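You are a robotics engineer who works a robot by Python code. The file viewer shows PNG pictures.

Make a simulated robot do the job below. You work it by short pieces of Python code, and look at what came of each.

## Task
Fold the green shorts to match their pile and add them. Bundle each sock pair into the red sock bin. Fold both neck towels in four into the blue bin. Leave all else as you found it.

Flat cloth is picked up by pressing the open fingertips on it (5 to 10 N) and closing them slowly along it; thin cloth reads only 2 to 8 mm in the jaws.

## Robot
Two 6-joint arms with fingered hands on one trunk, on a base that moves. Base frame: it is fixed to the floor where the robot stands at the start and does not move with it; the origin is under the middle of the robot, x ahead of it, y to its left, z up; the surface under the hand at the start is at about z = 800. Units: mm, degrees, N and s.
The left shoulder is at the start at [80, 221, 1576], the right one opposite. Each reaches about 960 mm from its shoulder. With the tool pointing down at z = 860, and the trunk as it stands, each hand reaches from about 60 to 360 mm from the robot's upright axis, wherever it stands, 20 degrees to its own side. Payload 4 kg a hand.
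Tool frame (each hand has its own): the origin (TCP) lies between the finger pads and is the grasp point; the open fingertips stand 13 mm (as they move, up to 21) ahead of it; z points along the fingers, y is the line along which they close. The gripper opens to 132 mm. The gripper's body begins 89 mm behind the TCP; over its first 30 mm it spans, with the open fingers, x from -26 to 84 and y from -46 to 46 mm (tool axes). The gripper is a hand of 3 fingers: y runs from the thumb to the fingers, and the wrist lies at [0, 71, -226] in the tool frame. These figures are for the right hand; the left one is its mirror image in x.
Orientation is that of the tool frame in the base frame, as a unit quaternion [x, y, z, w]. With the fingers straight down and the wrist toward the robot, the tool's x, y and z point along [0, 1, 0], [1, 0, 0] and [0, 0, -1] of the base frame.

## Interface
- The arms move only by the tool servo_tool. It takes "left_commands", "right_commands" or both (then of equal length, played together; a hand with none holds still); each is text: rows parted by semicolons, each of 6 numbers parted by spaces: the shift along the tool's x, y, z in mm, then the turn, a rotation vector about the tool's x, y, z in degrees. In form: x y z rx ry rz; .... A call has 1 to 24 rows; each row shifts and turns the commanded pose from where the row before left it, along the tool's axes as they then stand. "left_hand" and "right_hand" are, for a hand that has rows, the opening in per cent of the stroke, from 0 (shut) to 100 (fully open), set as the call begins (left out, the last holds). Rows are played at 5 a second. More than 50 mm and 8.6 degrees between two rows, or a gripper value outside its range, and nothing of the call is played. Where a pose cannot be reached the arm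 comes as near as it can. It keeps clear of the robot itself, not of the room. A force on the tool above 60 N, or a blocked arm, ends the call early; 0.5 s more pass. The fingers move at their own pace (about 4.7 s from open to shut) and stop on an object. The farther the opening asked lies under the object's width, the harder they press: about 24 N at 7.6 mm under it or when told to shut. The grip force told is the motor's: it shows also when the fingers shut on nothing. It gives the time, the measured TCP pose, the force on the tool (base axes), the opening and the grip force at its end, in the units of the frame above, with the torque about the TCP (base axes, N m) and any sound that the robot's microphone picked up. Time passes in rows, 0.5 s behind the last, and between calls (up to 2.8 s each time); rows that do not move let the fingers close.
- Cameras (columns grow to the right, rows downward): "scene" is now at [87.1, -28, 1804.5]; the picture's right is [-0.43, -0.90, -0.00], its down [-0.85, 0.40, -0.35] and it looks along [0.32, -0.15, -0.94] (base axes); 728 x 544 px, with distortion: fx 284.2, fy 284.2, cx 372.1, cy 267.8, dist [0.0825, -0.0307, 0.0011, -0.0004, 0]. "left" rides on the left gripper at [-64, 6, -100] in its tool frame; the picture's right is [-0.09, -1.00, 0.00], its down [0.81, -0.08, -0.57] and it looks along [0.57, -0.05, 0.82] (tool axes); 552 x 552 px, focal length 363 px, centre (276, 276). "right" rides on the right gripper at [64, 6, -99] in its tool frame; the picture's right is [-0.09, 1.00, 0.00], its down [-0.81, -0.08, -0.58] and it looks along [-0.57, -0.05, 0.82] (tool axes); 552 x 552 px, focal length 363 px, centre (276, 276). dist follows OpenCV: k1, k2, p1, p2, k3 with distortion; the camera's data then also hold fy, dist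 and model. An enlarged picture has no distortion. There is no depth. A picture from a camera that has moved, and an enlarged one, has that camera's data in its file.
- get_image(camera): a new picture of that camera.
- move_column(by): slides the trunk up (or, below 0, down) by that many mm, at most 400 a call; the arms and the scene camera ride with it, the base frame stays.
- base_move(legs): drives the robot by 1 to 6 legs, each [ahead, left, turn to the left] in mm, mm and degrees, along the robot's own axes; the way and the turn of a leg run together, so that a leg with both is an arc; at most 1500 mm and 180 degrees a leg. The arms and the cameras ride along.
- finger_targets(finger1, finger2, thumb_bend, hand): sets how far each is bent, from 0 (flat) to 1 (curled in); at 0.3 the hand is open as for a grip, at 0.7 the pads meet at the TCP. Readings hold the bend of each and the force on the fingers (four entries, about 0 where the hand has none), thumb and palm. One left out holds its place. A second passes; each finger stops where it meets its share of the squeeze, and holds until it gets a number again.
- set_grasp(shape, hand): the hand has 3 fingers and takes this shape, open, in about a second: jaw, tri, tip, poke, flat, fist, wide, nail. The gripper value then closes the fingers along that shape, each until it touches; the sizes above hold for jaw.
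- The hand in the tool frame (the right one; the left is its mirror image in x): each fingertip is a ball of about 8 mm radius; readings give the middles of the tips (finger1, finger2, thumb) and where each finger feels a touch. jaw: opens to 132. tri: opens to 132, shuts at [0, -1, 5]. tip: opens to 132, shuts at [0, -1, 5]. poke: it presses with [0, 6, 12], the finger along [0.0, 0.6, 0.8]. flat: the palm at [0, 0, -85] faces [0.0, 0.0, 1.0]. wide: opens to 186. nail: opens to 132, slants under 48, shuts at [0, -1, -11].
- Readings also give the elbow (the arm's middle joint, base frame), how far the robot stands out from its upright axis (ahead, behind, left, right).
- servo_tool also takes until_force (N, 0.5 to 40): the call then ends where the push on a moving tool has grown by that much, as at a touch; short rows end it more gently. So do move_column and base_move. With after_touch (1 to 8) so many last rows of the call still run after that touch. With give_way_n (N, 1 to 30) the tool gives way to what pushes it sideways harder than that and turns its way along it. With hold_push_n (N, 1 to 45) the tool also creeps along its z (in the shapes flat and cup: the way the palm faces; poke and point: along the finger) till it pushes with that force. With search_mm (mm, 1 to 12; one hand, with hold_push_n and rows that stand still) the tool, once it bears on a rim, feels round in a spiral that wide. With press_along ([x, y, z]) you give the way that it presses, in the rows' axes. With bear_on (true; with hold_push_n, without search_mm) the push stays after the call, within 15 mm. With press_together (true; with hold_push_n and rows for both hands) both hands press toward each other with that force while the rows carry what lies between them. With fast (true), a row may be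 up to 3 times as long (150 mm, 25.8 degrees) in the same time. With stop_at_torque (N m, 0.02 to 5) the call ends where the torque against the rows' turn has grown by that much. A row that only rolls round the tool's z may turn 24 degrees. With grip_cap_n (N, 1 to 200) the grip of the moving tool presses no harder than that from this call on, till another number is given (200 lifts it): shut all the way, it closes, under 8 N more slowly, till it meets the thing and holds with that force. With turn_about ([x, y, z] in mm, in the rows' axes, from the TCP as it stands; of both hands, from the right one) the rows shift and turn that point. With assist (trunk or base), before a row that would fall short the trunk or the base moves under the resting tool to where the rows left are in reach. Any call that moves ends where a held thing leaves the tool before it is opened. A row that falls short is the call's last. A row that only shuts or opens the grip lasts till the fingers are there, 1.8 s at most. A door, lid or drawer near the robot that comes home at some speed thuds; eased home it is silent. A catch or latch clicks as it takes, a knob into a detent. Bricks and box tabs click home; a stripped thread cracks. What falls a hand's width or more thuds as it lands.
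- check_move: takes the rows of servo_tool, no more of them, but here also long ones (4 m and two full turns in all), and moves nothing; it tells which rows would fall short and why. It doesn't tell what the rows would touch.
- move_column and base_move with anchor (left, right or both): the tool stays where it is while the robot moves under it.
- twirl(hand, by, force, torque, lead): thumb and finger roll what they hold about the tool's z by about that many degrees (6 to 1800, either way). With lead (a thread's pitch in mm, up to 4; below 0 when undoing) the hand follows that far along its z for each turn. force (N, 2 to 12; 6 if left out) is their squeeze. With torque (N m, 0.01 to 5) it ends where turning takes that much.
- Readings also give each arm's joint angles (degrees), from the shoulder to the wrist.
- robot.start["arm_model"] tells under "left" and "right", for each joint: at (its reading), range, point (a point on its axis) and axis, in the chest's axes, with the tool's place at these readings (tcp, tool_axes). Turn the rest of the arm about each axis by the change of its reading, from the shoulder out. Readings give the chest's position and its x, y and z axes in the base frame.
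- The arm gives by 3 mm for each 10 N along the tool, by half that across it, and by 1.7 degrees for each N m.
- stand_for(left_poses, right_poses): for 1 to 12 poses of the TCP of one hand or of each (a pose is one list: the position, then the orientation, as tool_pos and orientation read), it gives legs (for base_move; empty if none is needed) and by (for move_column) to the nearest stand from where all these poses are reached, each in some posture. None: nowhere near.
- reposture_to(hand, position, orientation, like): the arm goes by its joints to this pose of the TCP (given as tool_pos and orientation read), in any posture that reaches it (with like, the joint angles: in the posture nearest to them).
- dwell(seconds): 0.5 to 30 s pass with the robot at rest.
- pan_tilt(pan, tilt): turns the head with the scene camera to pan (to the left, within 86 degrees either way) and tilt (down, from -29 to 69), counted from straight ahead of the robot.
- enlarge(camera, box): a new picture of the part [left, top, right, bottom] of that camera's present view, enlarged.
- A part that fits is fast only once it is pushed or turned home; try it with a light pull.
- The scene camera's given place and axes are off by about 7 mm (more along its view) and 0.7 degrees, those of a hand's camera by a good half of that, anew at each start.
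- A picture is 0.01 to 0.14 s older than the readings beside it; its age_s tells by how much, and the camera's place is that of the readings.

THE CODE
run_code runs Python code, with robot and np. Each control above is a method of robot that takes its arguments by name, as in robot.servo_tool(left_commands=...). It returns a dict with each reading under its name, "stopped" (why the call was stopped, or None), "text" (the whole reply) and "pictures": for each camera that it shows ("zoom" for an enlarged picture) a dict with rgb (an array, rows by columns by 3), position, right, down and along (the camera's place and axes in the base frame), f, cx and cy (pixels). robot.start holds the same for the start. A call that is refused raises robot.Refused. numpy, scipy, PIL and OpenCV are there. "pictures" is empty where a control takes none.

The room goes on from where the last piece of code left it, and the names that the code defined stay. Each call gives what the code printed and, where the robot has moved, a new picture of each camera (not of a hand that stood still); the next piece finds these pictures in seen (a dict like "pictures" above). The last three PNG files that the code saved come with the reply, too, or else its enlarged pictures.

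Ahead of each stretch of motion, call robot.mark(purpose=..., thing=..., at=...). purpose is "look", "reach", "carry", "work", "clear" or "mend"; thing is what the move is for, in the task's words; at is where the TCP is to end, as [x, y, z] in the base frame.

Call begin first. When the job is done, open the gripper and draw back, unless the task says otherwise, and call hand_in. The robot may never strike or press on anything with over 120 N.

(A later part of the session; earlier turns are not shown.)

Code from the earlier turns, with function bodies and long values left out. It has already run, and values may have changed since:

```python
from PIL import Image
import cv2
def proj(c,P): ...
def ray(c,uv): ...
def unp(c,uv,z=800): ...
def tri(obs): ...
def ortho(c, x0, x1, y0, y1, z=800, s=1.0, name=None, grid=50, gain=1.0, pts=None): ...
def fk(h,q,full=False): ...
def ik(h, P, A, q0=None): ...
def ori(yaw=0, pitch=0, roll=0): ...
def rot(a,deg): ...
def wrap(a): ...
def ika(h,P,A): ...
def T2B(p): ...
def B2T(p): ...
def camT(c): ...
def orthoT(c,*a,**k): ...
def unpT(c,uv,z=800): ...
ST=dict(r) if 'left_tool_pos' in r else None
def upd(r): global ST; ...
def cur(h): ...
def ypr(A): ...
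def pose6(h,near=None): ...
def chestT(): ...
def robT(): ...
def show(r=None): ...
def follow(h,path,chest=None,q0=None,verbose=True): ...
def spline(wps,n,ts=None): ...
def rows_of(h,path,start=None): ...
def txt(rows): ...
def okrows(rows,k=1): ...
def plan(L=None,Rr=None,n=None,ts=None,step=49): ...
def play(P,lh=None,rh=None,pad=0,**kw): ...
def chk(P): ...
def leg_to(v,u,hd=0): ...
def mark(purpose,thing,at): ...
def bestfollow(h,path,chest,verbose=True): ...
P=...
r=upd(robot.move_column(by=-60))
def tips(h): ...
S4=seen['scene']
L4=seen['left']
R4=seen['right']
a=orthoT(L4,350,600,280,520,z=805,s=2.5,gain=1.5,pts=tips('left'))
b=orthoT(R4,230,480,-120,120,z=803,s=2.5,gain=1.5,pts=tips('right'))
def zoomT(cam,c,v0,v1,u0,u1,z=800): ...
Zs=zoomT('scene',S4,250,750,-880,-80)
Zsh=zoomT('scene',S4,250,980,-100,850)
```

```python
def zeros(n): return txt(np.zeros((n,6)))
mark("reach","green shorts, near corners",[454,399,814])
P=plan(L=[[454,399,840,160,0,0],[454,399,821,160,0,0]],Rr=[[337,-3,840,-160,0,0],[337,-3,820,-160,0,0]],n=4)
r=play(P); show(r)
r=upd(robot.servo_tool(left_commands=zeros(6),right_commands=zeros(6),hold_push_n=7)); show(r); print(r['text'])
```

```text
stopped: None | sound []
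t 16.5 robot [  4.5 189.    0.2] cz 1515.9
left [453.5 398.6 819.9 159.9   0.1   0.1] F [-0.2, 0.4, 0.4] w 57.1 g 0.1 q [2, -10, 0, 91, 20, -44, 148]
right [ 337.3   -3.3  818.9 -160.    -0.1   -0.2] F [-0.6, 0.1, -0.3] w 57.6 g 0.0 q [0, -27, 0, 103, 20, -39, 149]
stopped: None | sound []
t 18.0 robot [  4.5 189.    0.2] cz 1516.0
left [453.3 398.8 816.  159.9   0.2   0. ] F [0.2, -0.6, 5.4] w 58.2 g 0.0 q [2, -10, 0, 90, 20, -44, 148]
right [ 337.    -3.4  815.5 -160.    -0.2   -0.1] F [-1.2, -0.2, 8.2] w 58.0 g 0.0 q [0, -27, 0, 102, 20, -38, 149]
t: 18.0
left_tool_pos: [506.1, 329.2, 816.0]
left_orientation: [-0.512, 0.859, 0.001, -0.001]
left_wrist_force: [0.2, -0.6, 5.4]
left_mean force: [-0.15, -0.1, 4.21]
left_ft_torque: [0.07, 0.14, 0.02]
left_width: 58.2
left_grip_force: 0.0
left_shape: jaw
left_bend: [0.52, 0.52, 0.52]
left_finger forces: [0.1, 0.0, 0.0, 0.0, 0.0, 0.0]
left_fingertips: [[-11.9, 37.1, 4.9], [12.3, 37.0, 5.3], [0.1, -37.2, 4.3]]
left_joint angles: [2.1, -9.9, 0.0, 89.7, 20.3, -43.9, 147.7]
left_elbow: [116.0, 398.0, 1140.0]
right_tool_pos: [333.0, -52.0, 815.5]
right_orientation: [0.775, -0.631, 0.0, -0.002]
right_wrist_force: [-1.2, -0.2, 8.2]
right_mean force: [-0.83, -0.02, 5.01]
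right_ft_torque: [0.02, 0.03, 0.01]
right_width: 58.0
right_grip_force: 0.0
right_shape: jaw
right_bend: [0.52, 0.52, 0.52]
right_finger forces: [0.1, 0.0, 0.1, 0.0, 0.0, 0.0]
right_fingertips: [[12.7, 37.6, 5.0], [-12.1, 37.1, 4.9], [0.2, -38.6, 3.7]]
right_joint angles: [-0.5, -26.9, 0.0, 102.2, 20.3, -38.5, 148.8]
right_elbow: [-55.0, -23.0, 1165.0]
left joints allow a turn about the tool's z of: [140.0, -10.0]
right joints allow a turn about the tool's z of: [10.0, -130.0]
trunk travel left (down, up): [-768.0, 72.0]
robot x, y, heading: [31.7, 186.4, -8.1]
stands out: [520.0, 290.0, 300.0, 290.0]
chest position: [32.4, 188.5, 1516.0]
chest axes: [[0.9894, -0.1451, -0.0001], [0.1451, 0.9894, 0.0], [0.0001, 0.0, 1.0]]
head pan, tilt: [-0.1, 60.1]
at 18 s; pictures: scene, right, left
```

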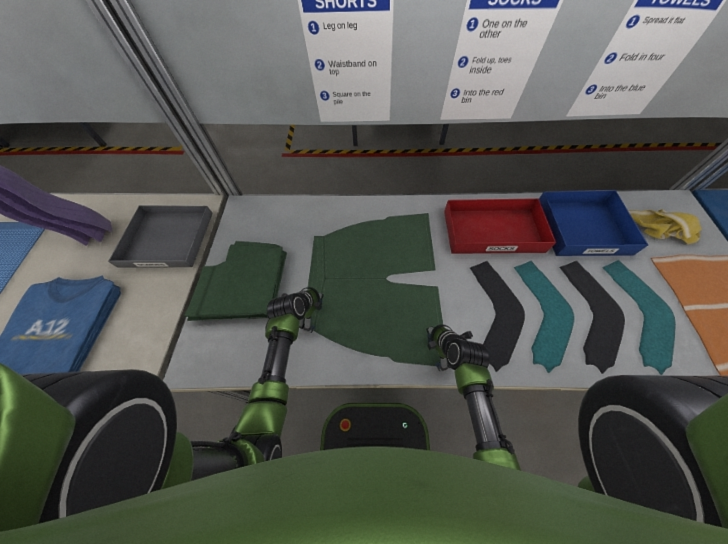

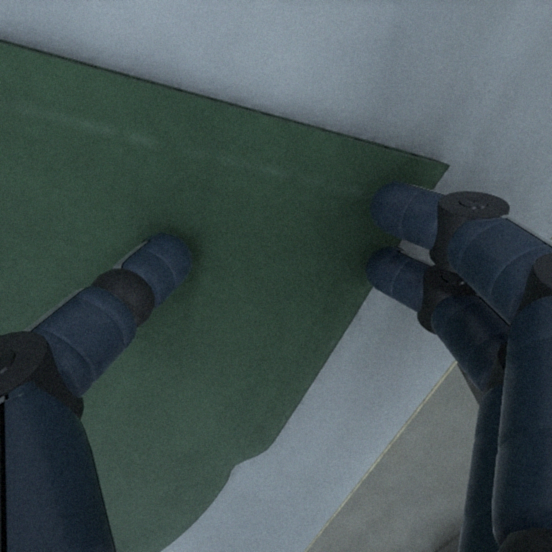

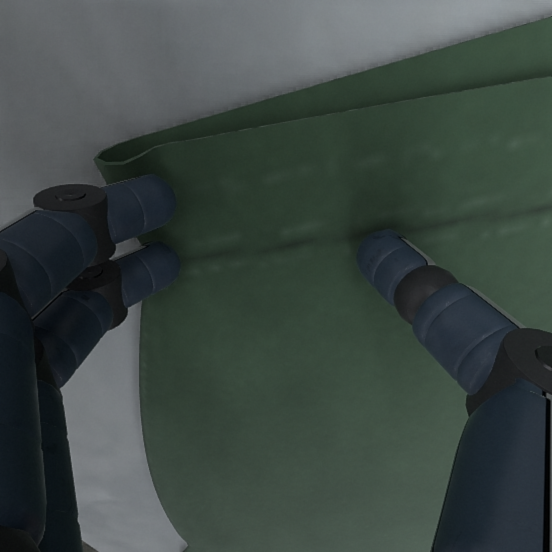

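```python
r=upd(robot.servo_tool(left_commands=zeros(12),right_commands=zeros(12),left_hand=0,right_hand=0,hold_push_n=7)); show(r)
print(ST['left_fingertips'],ST['right_fingertips'],ST['left_finger forces'],ST['right_finger forces'])
```

```text
stopped: None | sound []
t 23.8 robot [  4.5 189.    0.2] cz 1516.0
left [453.8 398.4 816.1 159.9  -0.1   0.1] F [-0.2, -2.3, 7.0] w 1.0 g 23.8 q [2, -10, 0, 90, 21, -44, 147]
right [ 337.2   -2.7  814.9 -160.    -0.4   -0.3] F [0.1, 2.0, 7.0] w 9.3 g 24.1 q [0, -27, 0, 102, 21, -38, 148]
[[-11.4, 6.2, 5.3], [12.3, 7.2, 5.4], [-0.3, -11.2, 4.0]] [[12.0, -0.8, 3.3], [-11.9, -1.7, 3.1], [-0.1, -19.5, 2.3]] [0.0, 0.1, 0.1, 0.2, 0.0, 0.0] [0.1, 0.1, 0.0, 0.0, 0.1, 0.0]
at 24 s; pictures: scene, right, left
```

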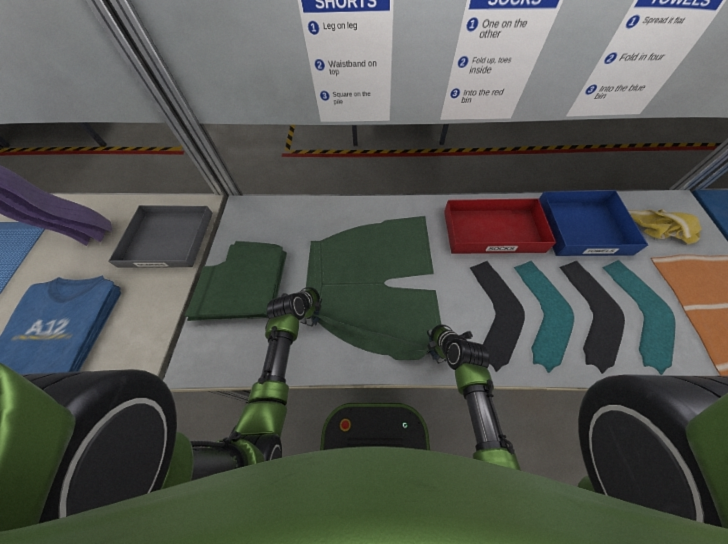

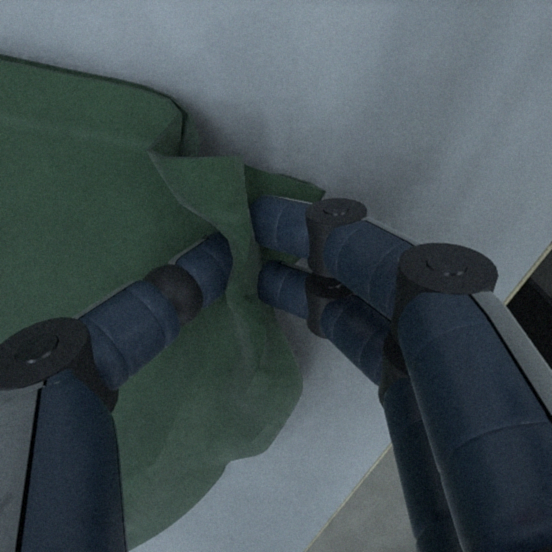

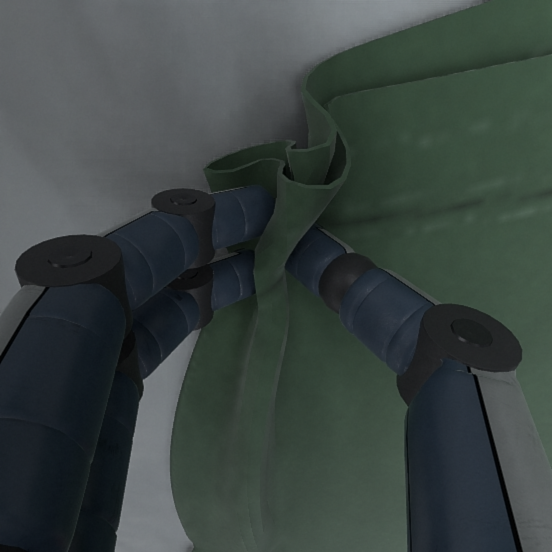

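```python
mark("work","green shorts, leg on leg",[400,399,925])
P=plan(L=[[448,399,835,160,0,0],[415,399,885,160,0,0],[400,399,925,160,0,0]],Rr=[[333,-3,845,-160,0,0],[318,-3,945,-160,0,0],[340,-3,1025,-160,0,0]],ts=[0,1,3,5],n=11)
for h in P: follow(h,P[h])
r=play(P); show(r)
```

```text
left margins [23, 22, 21, 21, 20, 19, 19, 18, 18, 18, 17] maxjump 3 end q [2, -20, 0, 116, 16, -59, 154]
right margins [23, 21, 20, 19, 17, 16, 15, 14, 12, 10, 8] maxjump 5 end q [0, -28, 0, 138, 13, -72, 160]
stopped: None | sound []
t 26.5 robot [  4.5 189.    0.2] cz 1515.9
left [399.7 398.6 922.3 159.9   0.1   0.1] F [0.1, -1.2, -0.4] w 0.8 g 23.9 q [3, -20, 0, 116, 17, -59, 154]
right [ 340.4   -2.1 1022.  -159.9    0.4    0.3] F [0.2, 0.8, -1.4] w 8.1 g 23.5 q [-2, -28, 0, 138, 12, -72, 162]
at 27 s; pictures: scene, right, left
```

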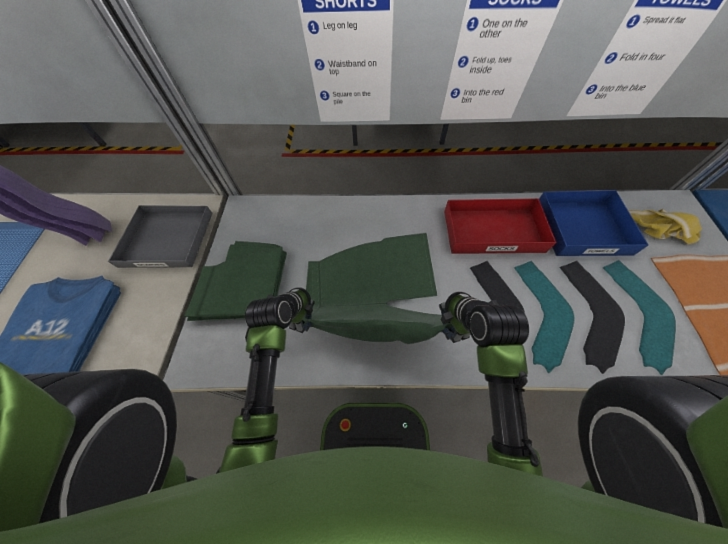

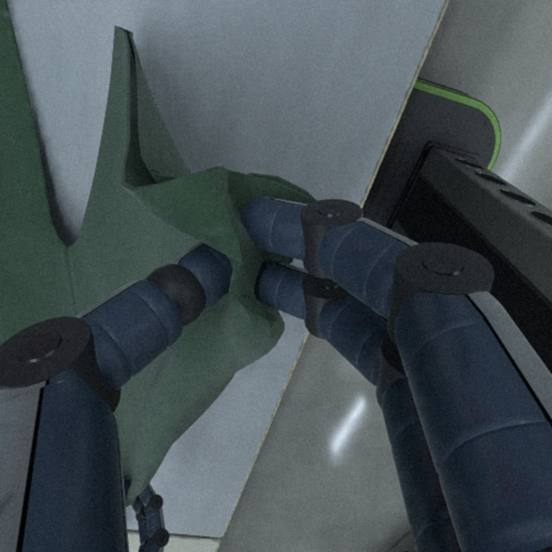

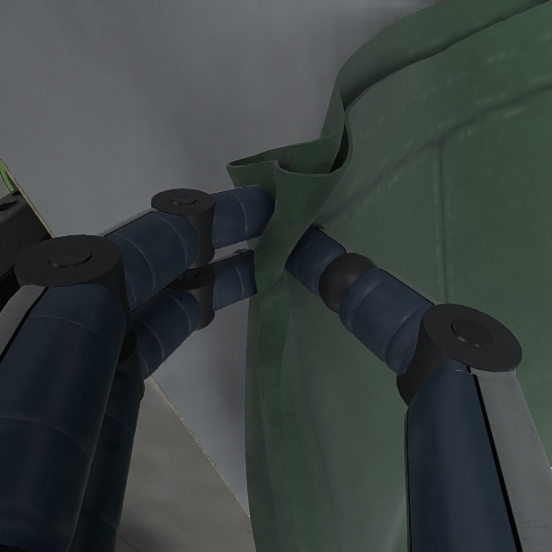

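```python
S5=seen['scene']; L5=seen['left']; R5=seen['right']
Z5=zoomT('scene',S5,300,900,-150,550)
orthoT(Z5,300,900,-150,550,z=803,s=1.5,name='a.png',gain=1.8);
for z in (250,300): print(z,unpT(R5,[[430,145],[390,228],[552,300]],z).round())
for z in (600,800,900): print(z,unpT(R5,[[552,235],[552,345]],z).round())
```

```text
250 [[ -57.   70.  250.]
 [ -59.  294.  250.]
 [-650.  397.  250.]]
300 [[ -33.   62.  300.]
 [ -35.  274.  300.]
 [-593.  371.  300.]]
600 [[-154.   96.  600.]
 [-325.  312.  600.]]
800 [[ 42.  35. 800.]
 [-64. 168. 800.]]
900 [[140.   4. 900.]
 [ 67.  96. 900.]]
at 27 s; pictures: a.png
```

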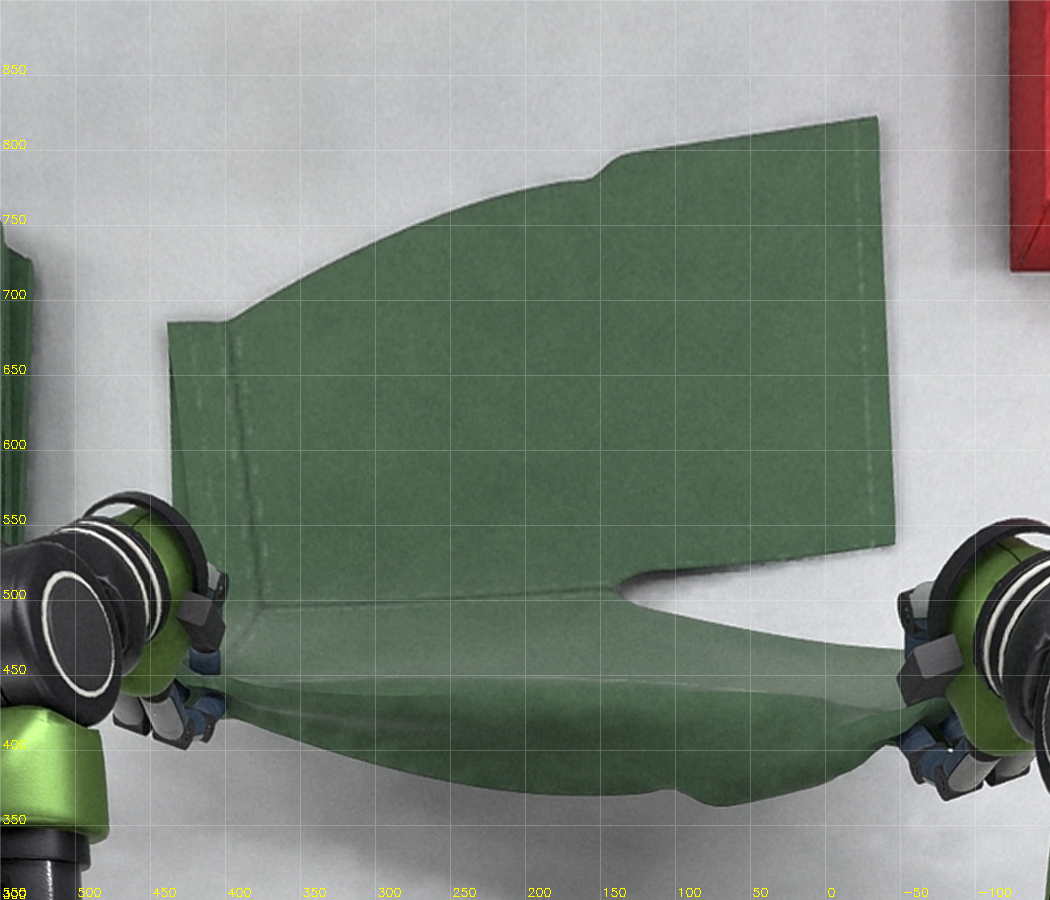

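```python
mark("work","green shorts, leg on leg",[606,402,836])
r=upd(robot.base_move(legs=[[105,0,0]])); show(r)
P=plan(L=[[530,400,912,160,3,0],[575,401,878,160,9,0],[606,402,836,160,14,0]],Rr=[[540,2,1015,-160,3,0],[665,7,930,-160,7,0],[738,10,836,-160,10,0]],ts=[0,1,2.5,4],n=14)
ms=[follow(h,P[h])[0] for h in P]
if min(min(m) for m in ms)>0:
    r=play(P); show(r)
```

```text
stopped: None | sound []
t 28.9 robot [112.2 187.   -0.2] cz 1515.9
left [509.7 397.9 921.3 159.8   0.3   0.1] F [-0.8, -1.4, -0.2] w 0.8 g 24.1 q [3, -20, 0, 116, 17, -59, 154]
right [ 449.9   -2.7 1021.2 -160.     0.4    0.2] F [0.3, 1.5, -1.0] w 8.1 g 24.0 q [-2, -28, 0, 138, 12, -72, 162]
left margins [17, 16, 16, 16, 15, 15, 14, 14, 14, 14, 14, 14, 14, 14] maxjump 3 end q [-1, 4, 0, 80, 10, -60, 158]
right margins [10, 9, 9, 8, 9, 9, 9, 10, 10, 11, 12, 12, 13, 14] maxjump 9 end q [-3, 26, 0, 49, 12, -46, 157]
stopped: None | sound []
t 32.3 robot [111.8 187.   -0.2] cz 1515.9
left [603.7 401.9 837.1 160.3  13.9   0.1] F [-0.7, -2.2, 1.0] w 0.9 g 23.9 q [-1, 3, 0, 82, 10, -60, 158]
right [ 735.5   10.5  837.3 -159.7   10.     0.1] F [-0.4, 1.8, -0.7] w 7.8 g 24.6 q [-4, 24, 0, 52, 11, -48, 158]
at 32 s; pictures: scene, right, left
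```

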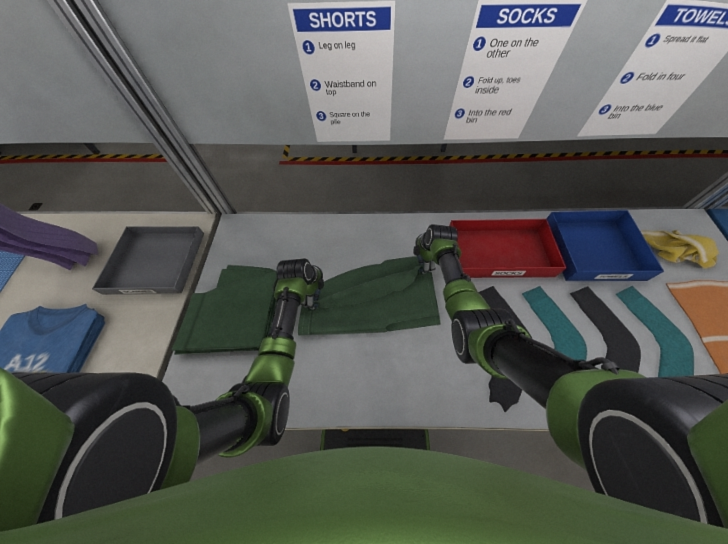

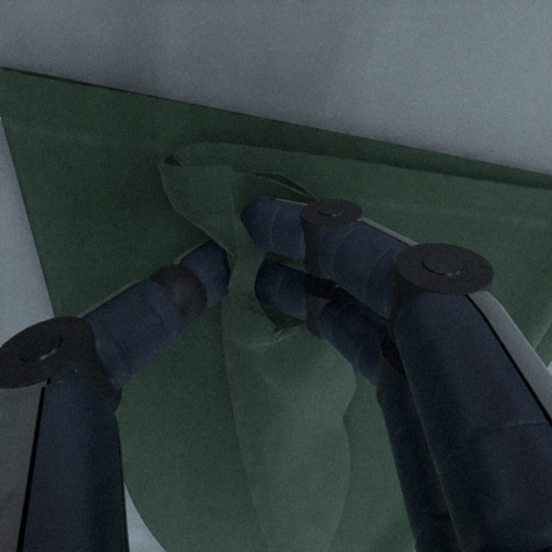

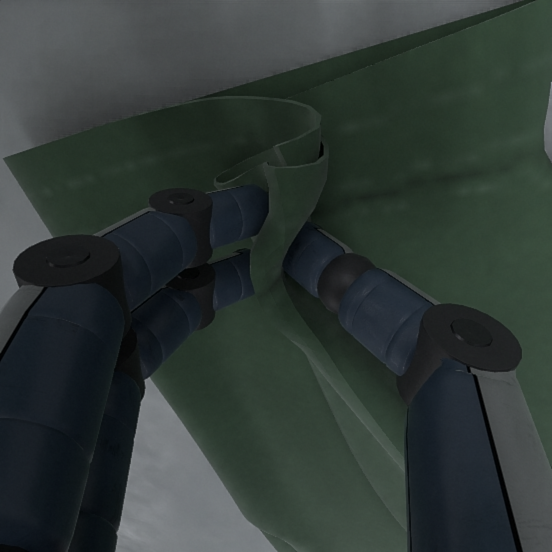

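```python
S6=seen['scene']; L6=seen['left']; R6=seen['right']
Z6=zoomT('scene',S6,400,900,-150,550)
orthoT(Z6,400,900,-150,550,z=805,s=1.6,name='a.png',gain=2);
a=orthoT(L6,470,760,280,520,z=805,s=2.4,gain=2,pts=tips('left'))
b=orthoT(R6,580,870,-90,150,z=805,s=2.4,gain=2,pts=tips('right'))
Image.fromarray(np.hstack([a,b])).save('b.png')
```

```text
at 33 s; pictures: a.png, b.png
```

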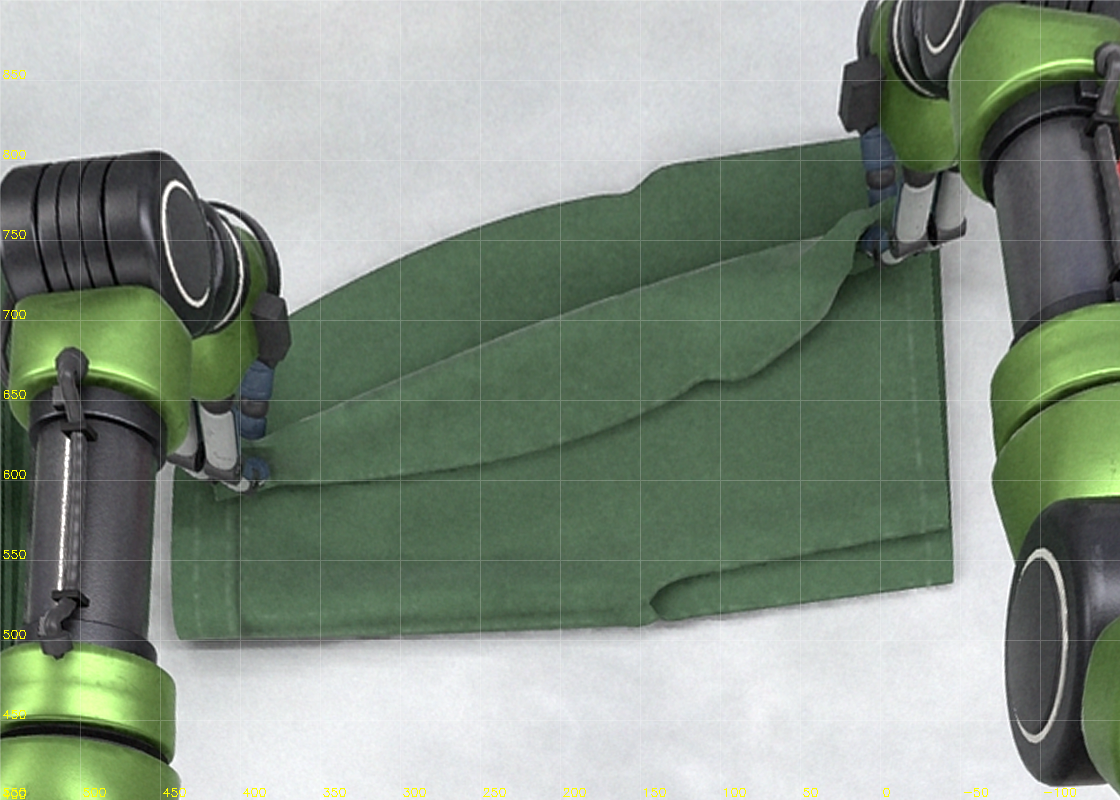

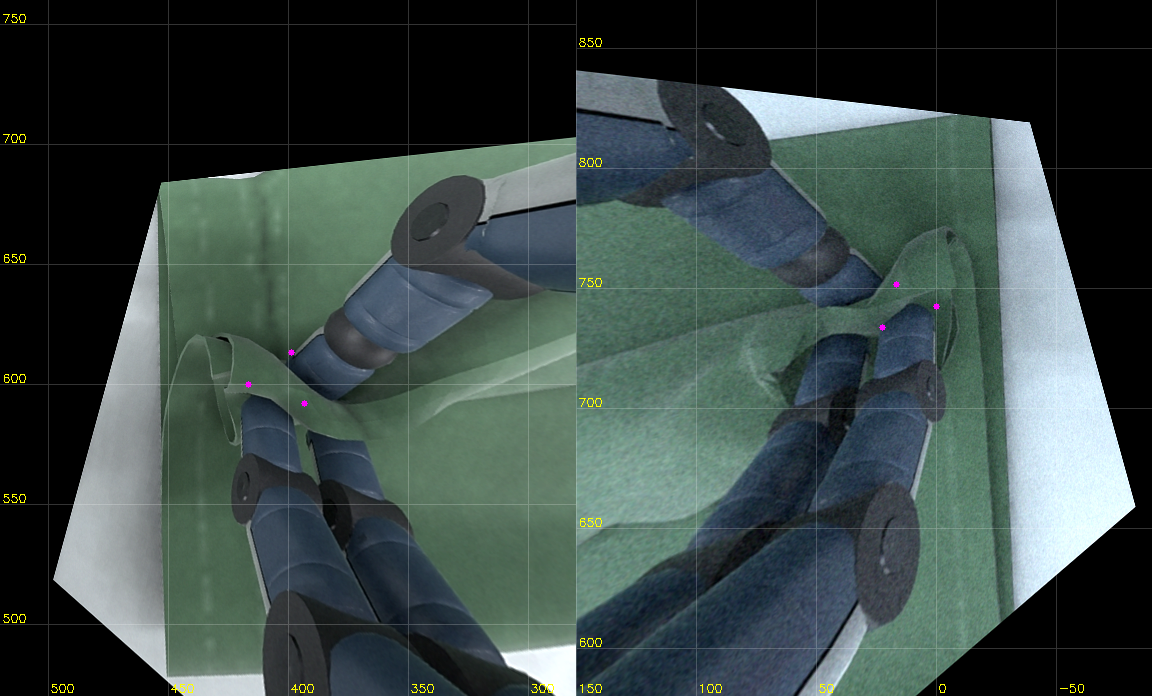

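```python
mark("work","green shorts, leg on leg",[708,7,836])
P=plan(L=[[590,402,852,160,14,0],[585,402,856,160,14,0],[599,402,836,160,14,0]],Rr=[[680,8,905,-160,10,0],[625,6,945,-160,10,0],[708,6,836,-160,12,0]],ts=[0,1,2,4.5],n=11)
r=play(P); show(r)
S6=robot.get_image(camera='scene')['pictures']['scene']
Z6=zoomT('scene',S6,400,900,-150,550)
orthoT(Z6,400,900,-150,550,z=805,s=1.6,name='a.png',gain=2);
```

```text
Traceback (most recent call last):
  File "code24", line 3, in <module>
    P=plan(L=[[590,402,852,160,14,0],[585,402,856,160,14,0],[599,402,836,160,14,0]],Rr=[[680,8,905,-160,10,0],[625,6,945,-160,10,0],[708,6,836,-160,12,0]],ts=[0,1,2,4.5],n=11)
  File "code11", line 58, in plan
    raise Exception('rows too long')
Exception: rows too long
at 33 s; pictures: none, as the robot has not moved
```

```python
P=plan(L=[[590,402,852,160,14,0],[585,402,856,160,14,0],[599,402,836,160,14,0]],Rr=[[680,8,905,-160,10,0],[625,6,945,-160,10,0],[708,6,836,-160,12,0]],ts=[0,1.5,2.7,5.5],n=13)
r=play(P); show(r)
S6=robot.get_image(camera='scene')['pictures']['scene']
Z6=zoomT('scene',S6,400,900,-150,550)
orthoT(Z6,400,900,-150,550,z=805,s=1.6,name='a.png',gain=2);
```

```text
stopped: None | sound []
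t 36.1 robot [111.8 186.9  -0.2] cz 1515.9
left [599.  401.3 836.1 159.6  13.8   0.1] F [-0.4, -1.2, 0.6] w 0.9 g 23.5 q [-1, 2, 0, 82, 10, -60, 157]
right [ 708.     6.   836.5 -160.1   12.    -0.2] F [-0.1, 1.5, -0.4] w 7.8 g 24.1 q [-3, 20, 0, 58, 10, -52, 159]
at 36 s; pictures: scene, right, left, a.png
```

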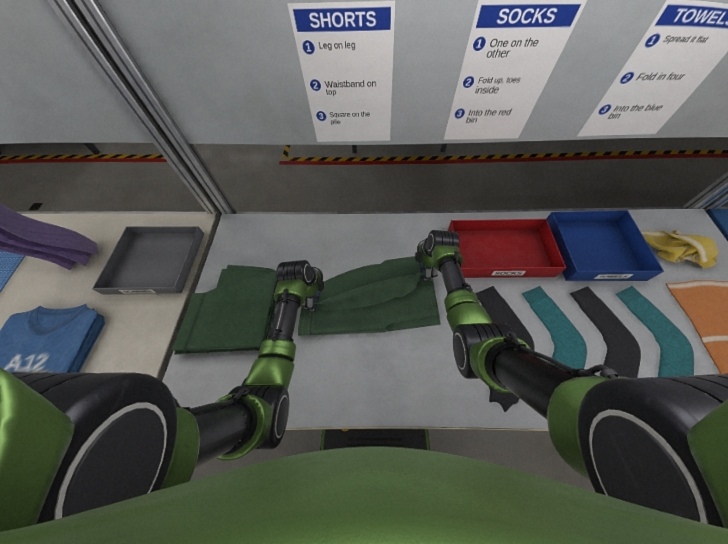

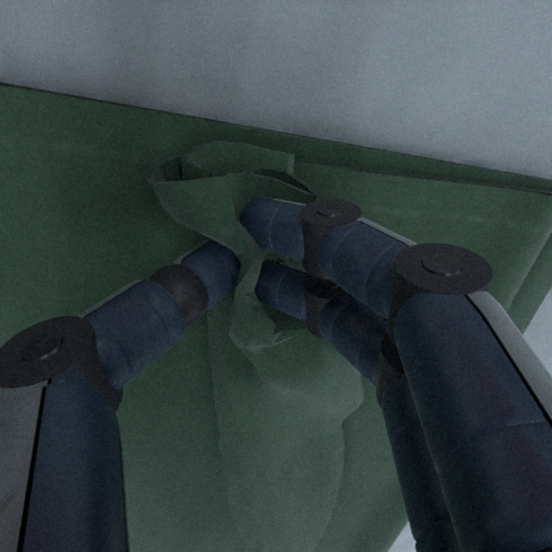

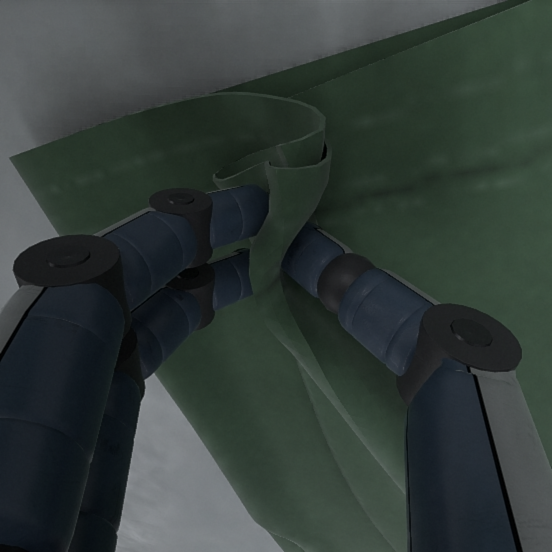

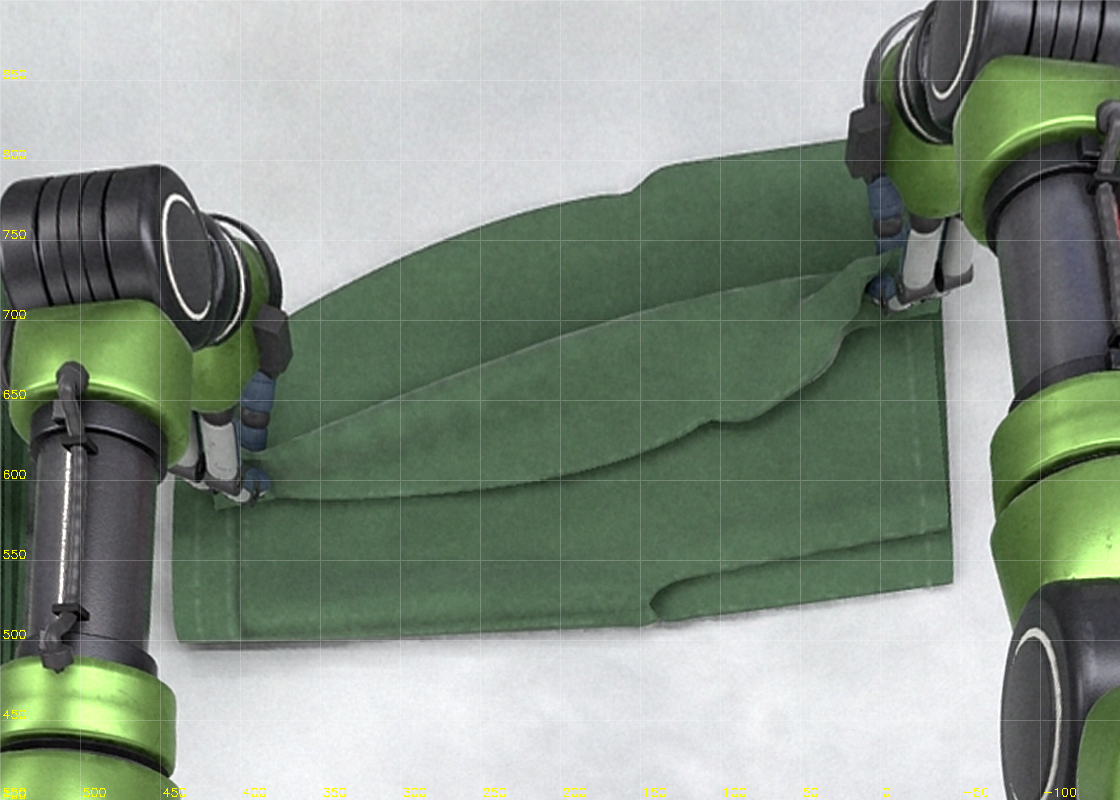

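```python
mark("mend","green shorts, leg on leg",[505,2,1015])
P=plan(L=[[560,401,875,160,10,0],[515,400,905,160,5,0],[492,400,908,160,3,0]],Rr=[[620,4,945,-160,8,0],[545,2,1020,-160,4,0],[505,2,1020,-160,2,0]],ts=[0,3,5.6,7],n=10)
r=play(P); show(r)
S6=robot.get_image(camera='scene')['pictures']['scene']
Z6=zoomT('scene',S6,400,900,-150,550)
orthoT(Z6,400,900,-150,550,z=805,s=1.6,name='a.png',gain=2);
```

```text
stopped: None | sound []
t 39.5 robot [111.8 186.9  -0.2] cz 1515.9
left [492.3 399.2 907.5 160.1   3.4  -0.2] F [-0.3, -0.3, 0.2] w 0.9 g 24.0 q [2, -21, 0, 115, 14, -60, 155]
right [ 504.5    2.6 1019.5 -159.9    2.2    0.2] F [0.3, 0.8, -0.7] w 7.7 g 23.9 q [-3, -17, 0, 131, 11, -77, 164]
at 40 s; pictures: scene, right, left, a.png
```

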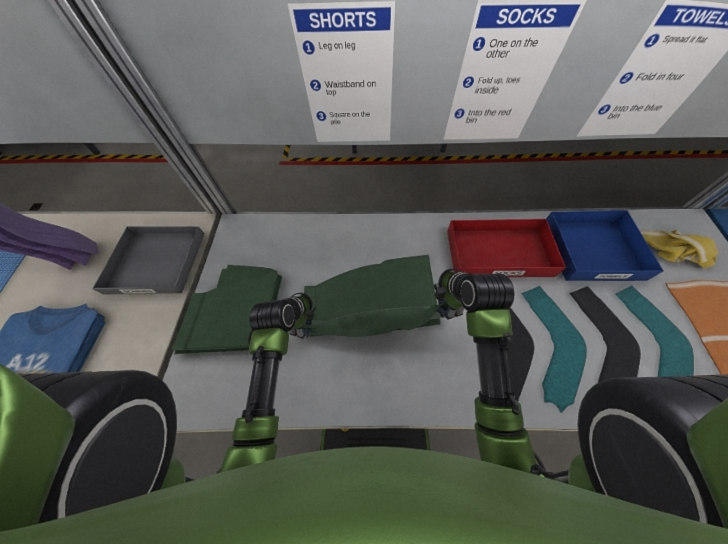

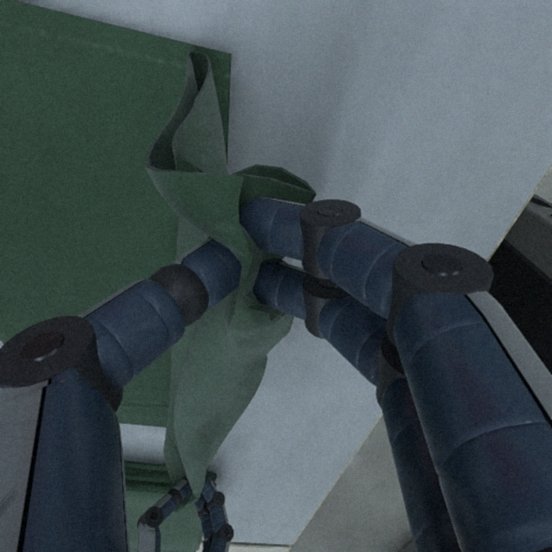

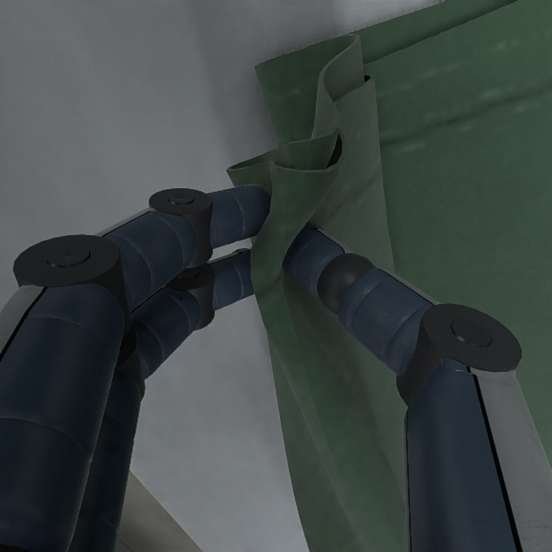

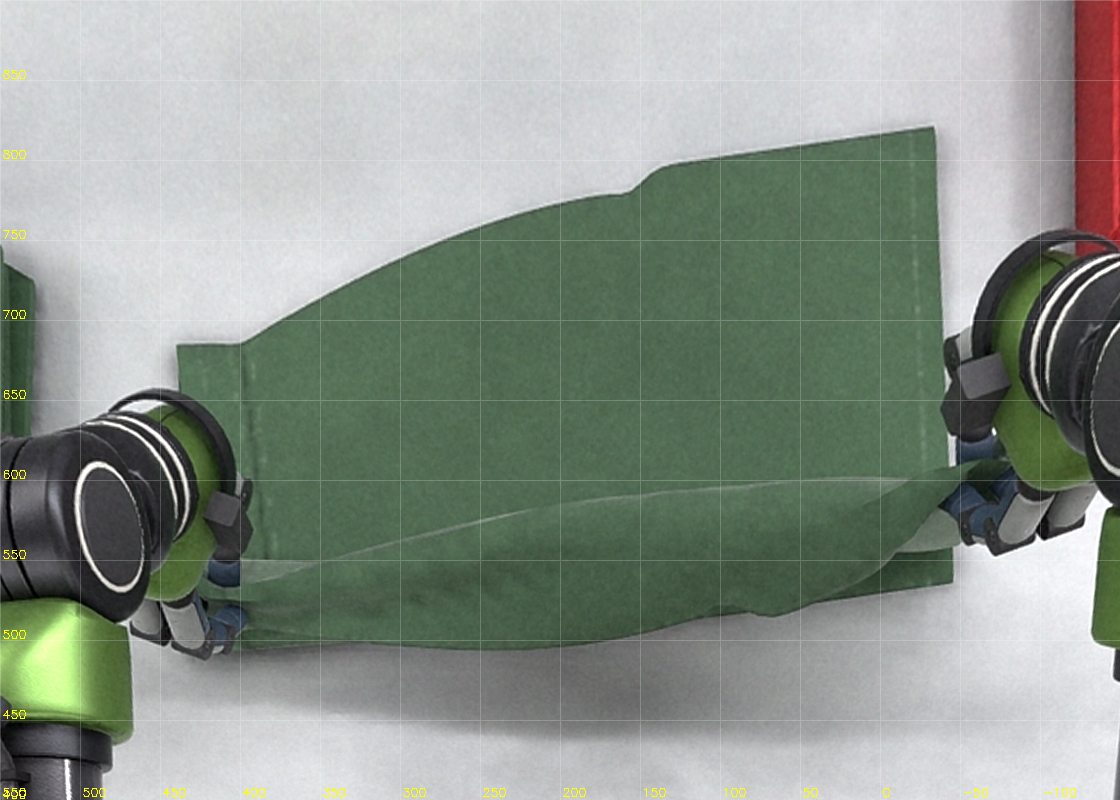

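```python
R7=seen['right']
print(unpT(R7,[[232,54],[192,52],[207,54]],803).round())
Zr=robot.enlarge(camera='right',box=[130,20,290,180])['pictures']['zoom']
Image.fromarray(np.clip(Zr['rgb']*2.2,0,255).astype(np.uint8)).save('b.png')
Zc=zoomT('scene',S6,490,640,-110,60)
Image.fromarray(np.clip(Zc['rgb']*2.2,0,255).astype(np.uint8)).save('a.png')
```

```text
[[540. -35. 803.]
 [568. -29. 803.]
 [558. -30. 803.]]
at 40 s; pictures: b.png, a.png
```

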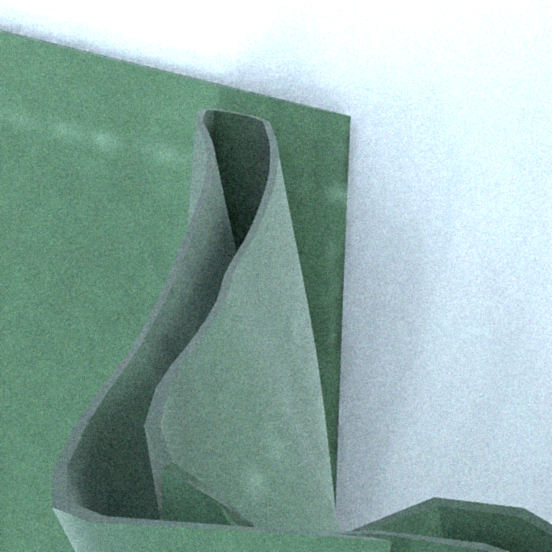

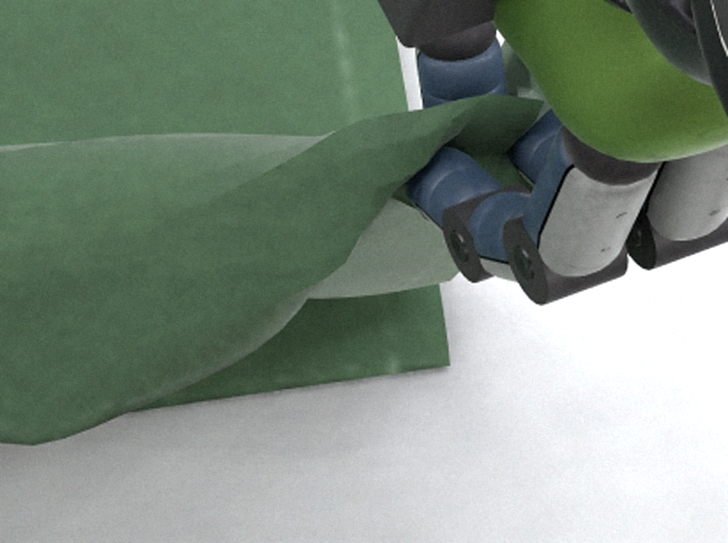

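```python
mark("work","green shorts, leg on leg",[705,6,836])
P=plan(L=[[490,400,900,160,4,0],[495,400,890,160,5,0],[535,400,872,160,8,0],[570,401,855,160,11,0],[602,402,836,160,14,0]],
       Rr=[[486,2,1000,-160,3,0],[492,2,965,-160,4,0],[570,4,918,-160,7,0],[640,5,875,-160,10,0],[705,6,836,-160,12,0]],ts=[0,1,2,4,6,8],n=16)
r=play(P); show(r)
S6=robot.get_image(camera='scene')['pictures']['scene']
Z6=zoomT('scene',S6,400,900,-150,550)
orthoT(Z6,400,900,-150,550,z=805,s=1.6,name='a.png',gain=2);
```

```text
stopped: None | sound []
t 43.6 robot [111.8 186.9  -0.2] cz 1515.9
left [603.2 402.3 836.  160.1  13.6   0.2] F [-1.3, -1.4, 0.4] w 0.9 g 24.7 q [0, 3, 0, 82, 10, -60, 158]
right [ 706.3    5.8  836.6 -160.3   11.6   -0.3] F [0.1, 0.6, -0.6] w 7.6 g 24.0 q [-3, 20, 0, 59, 10, -52, 159]
at 44 s; pictures: scene, right, left, a.png
```

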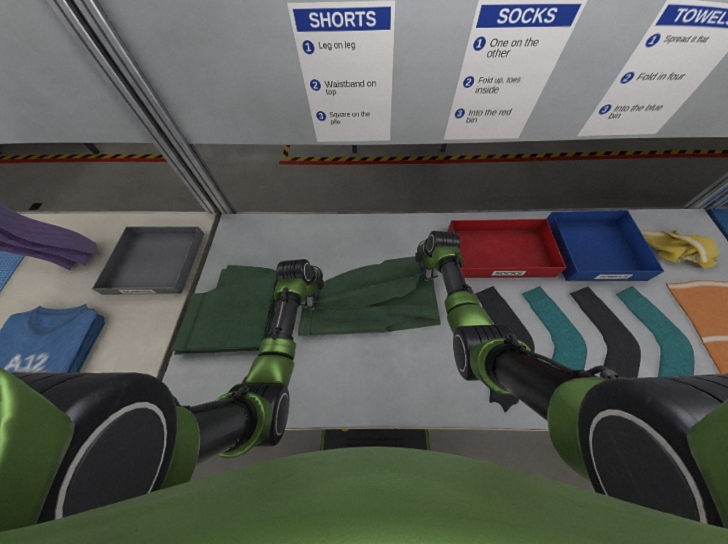

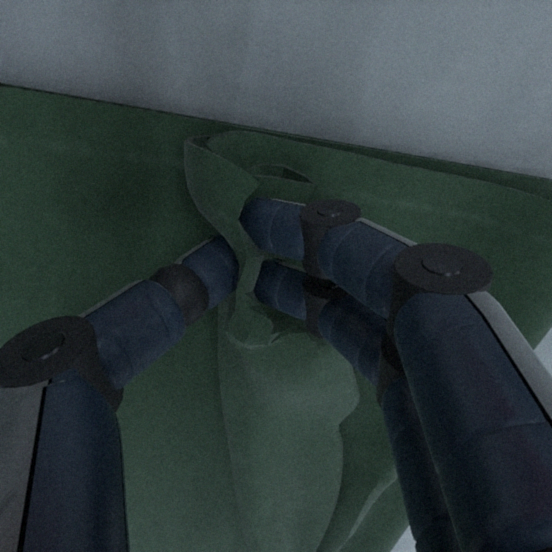

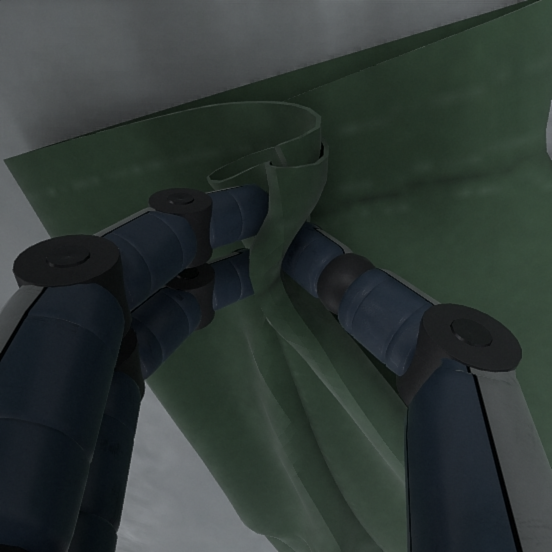

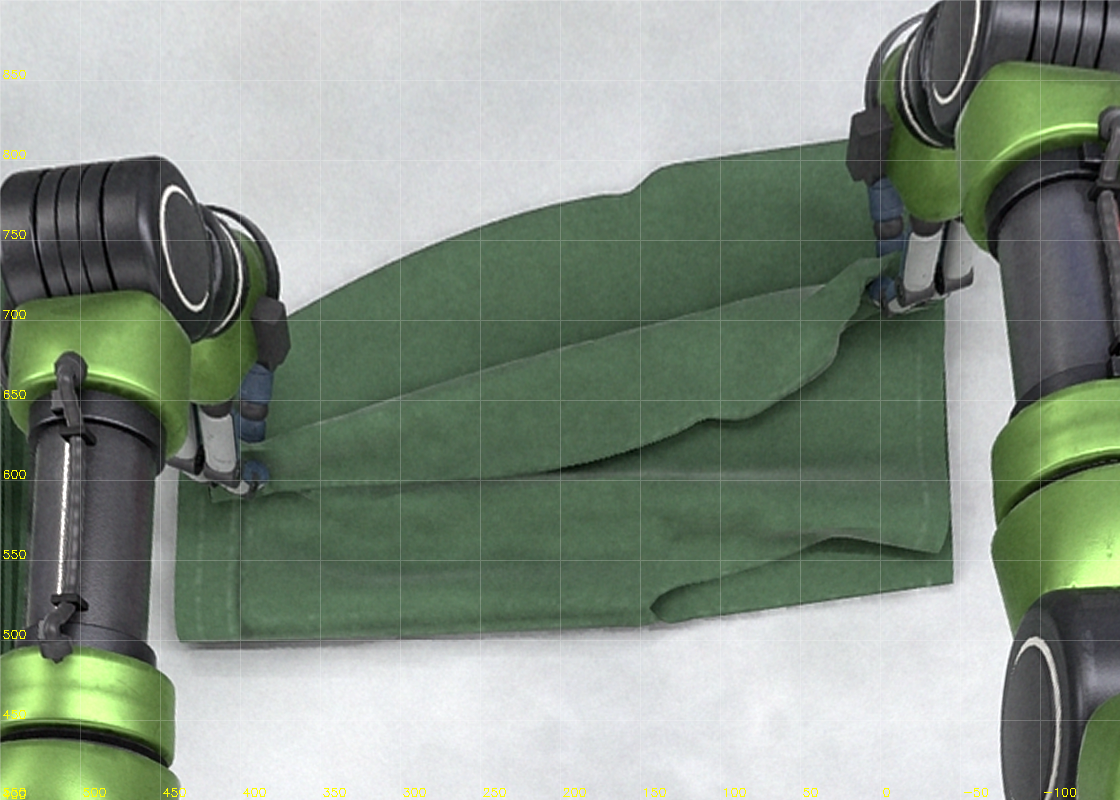

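```python
Zc=zoomT('scene',S6,480,720,-70,250)
g=cv2.cvtColor(Zc['rgb'],cv2.COLOR_RGB2GRAY).astype(float)
Image.fromarray(np.clip((g-30)*5,0,255).astype(np.uint8)).save('a.png')
Image.fromarray(np.clip(seen['right']['rgb']*3.0,0,255).astype(np.uint8)).resize((1000,1000),Image.BICUBIC).save('b.png')
Image.fromarray(np.clip(seen['left']['rgb']*3.0,0,255).astype(np.uint8)).resize((1000,1000),Image.BICUBIC).save('c.png')
```

```text
at 44 s; pictures: a.png, b.png, c.png
```

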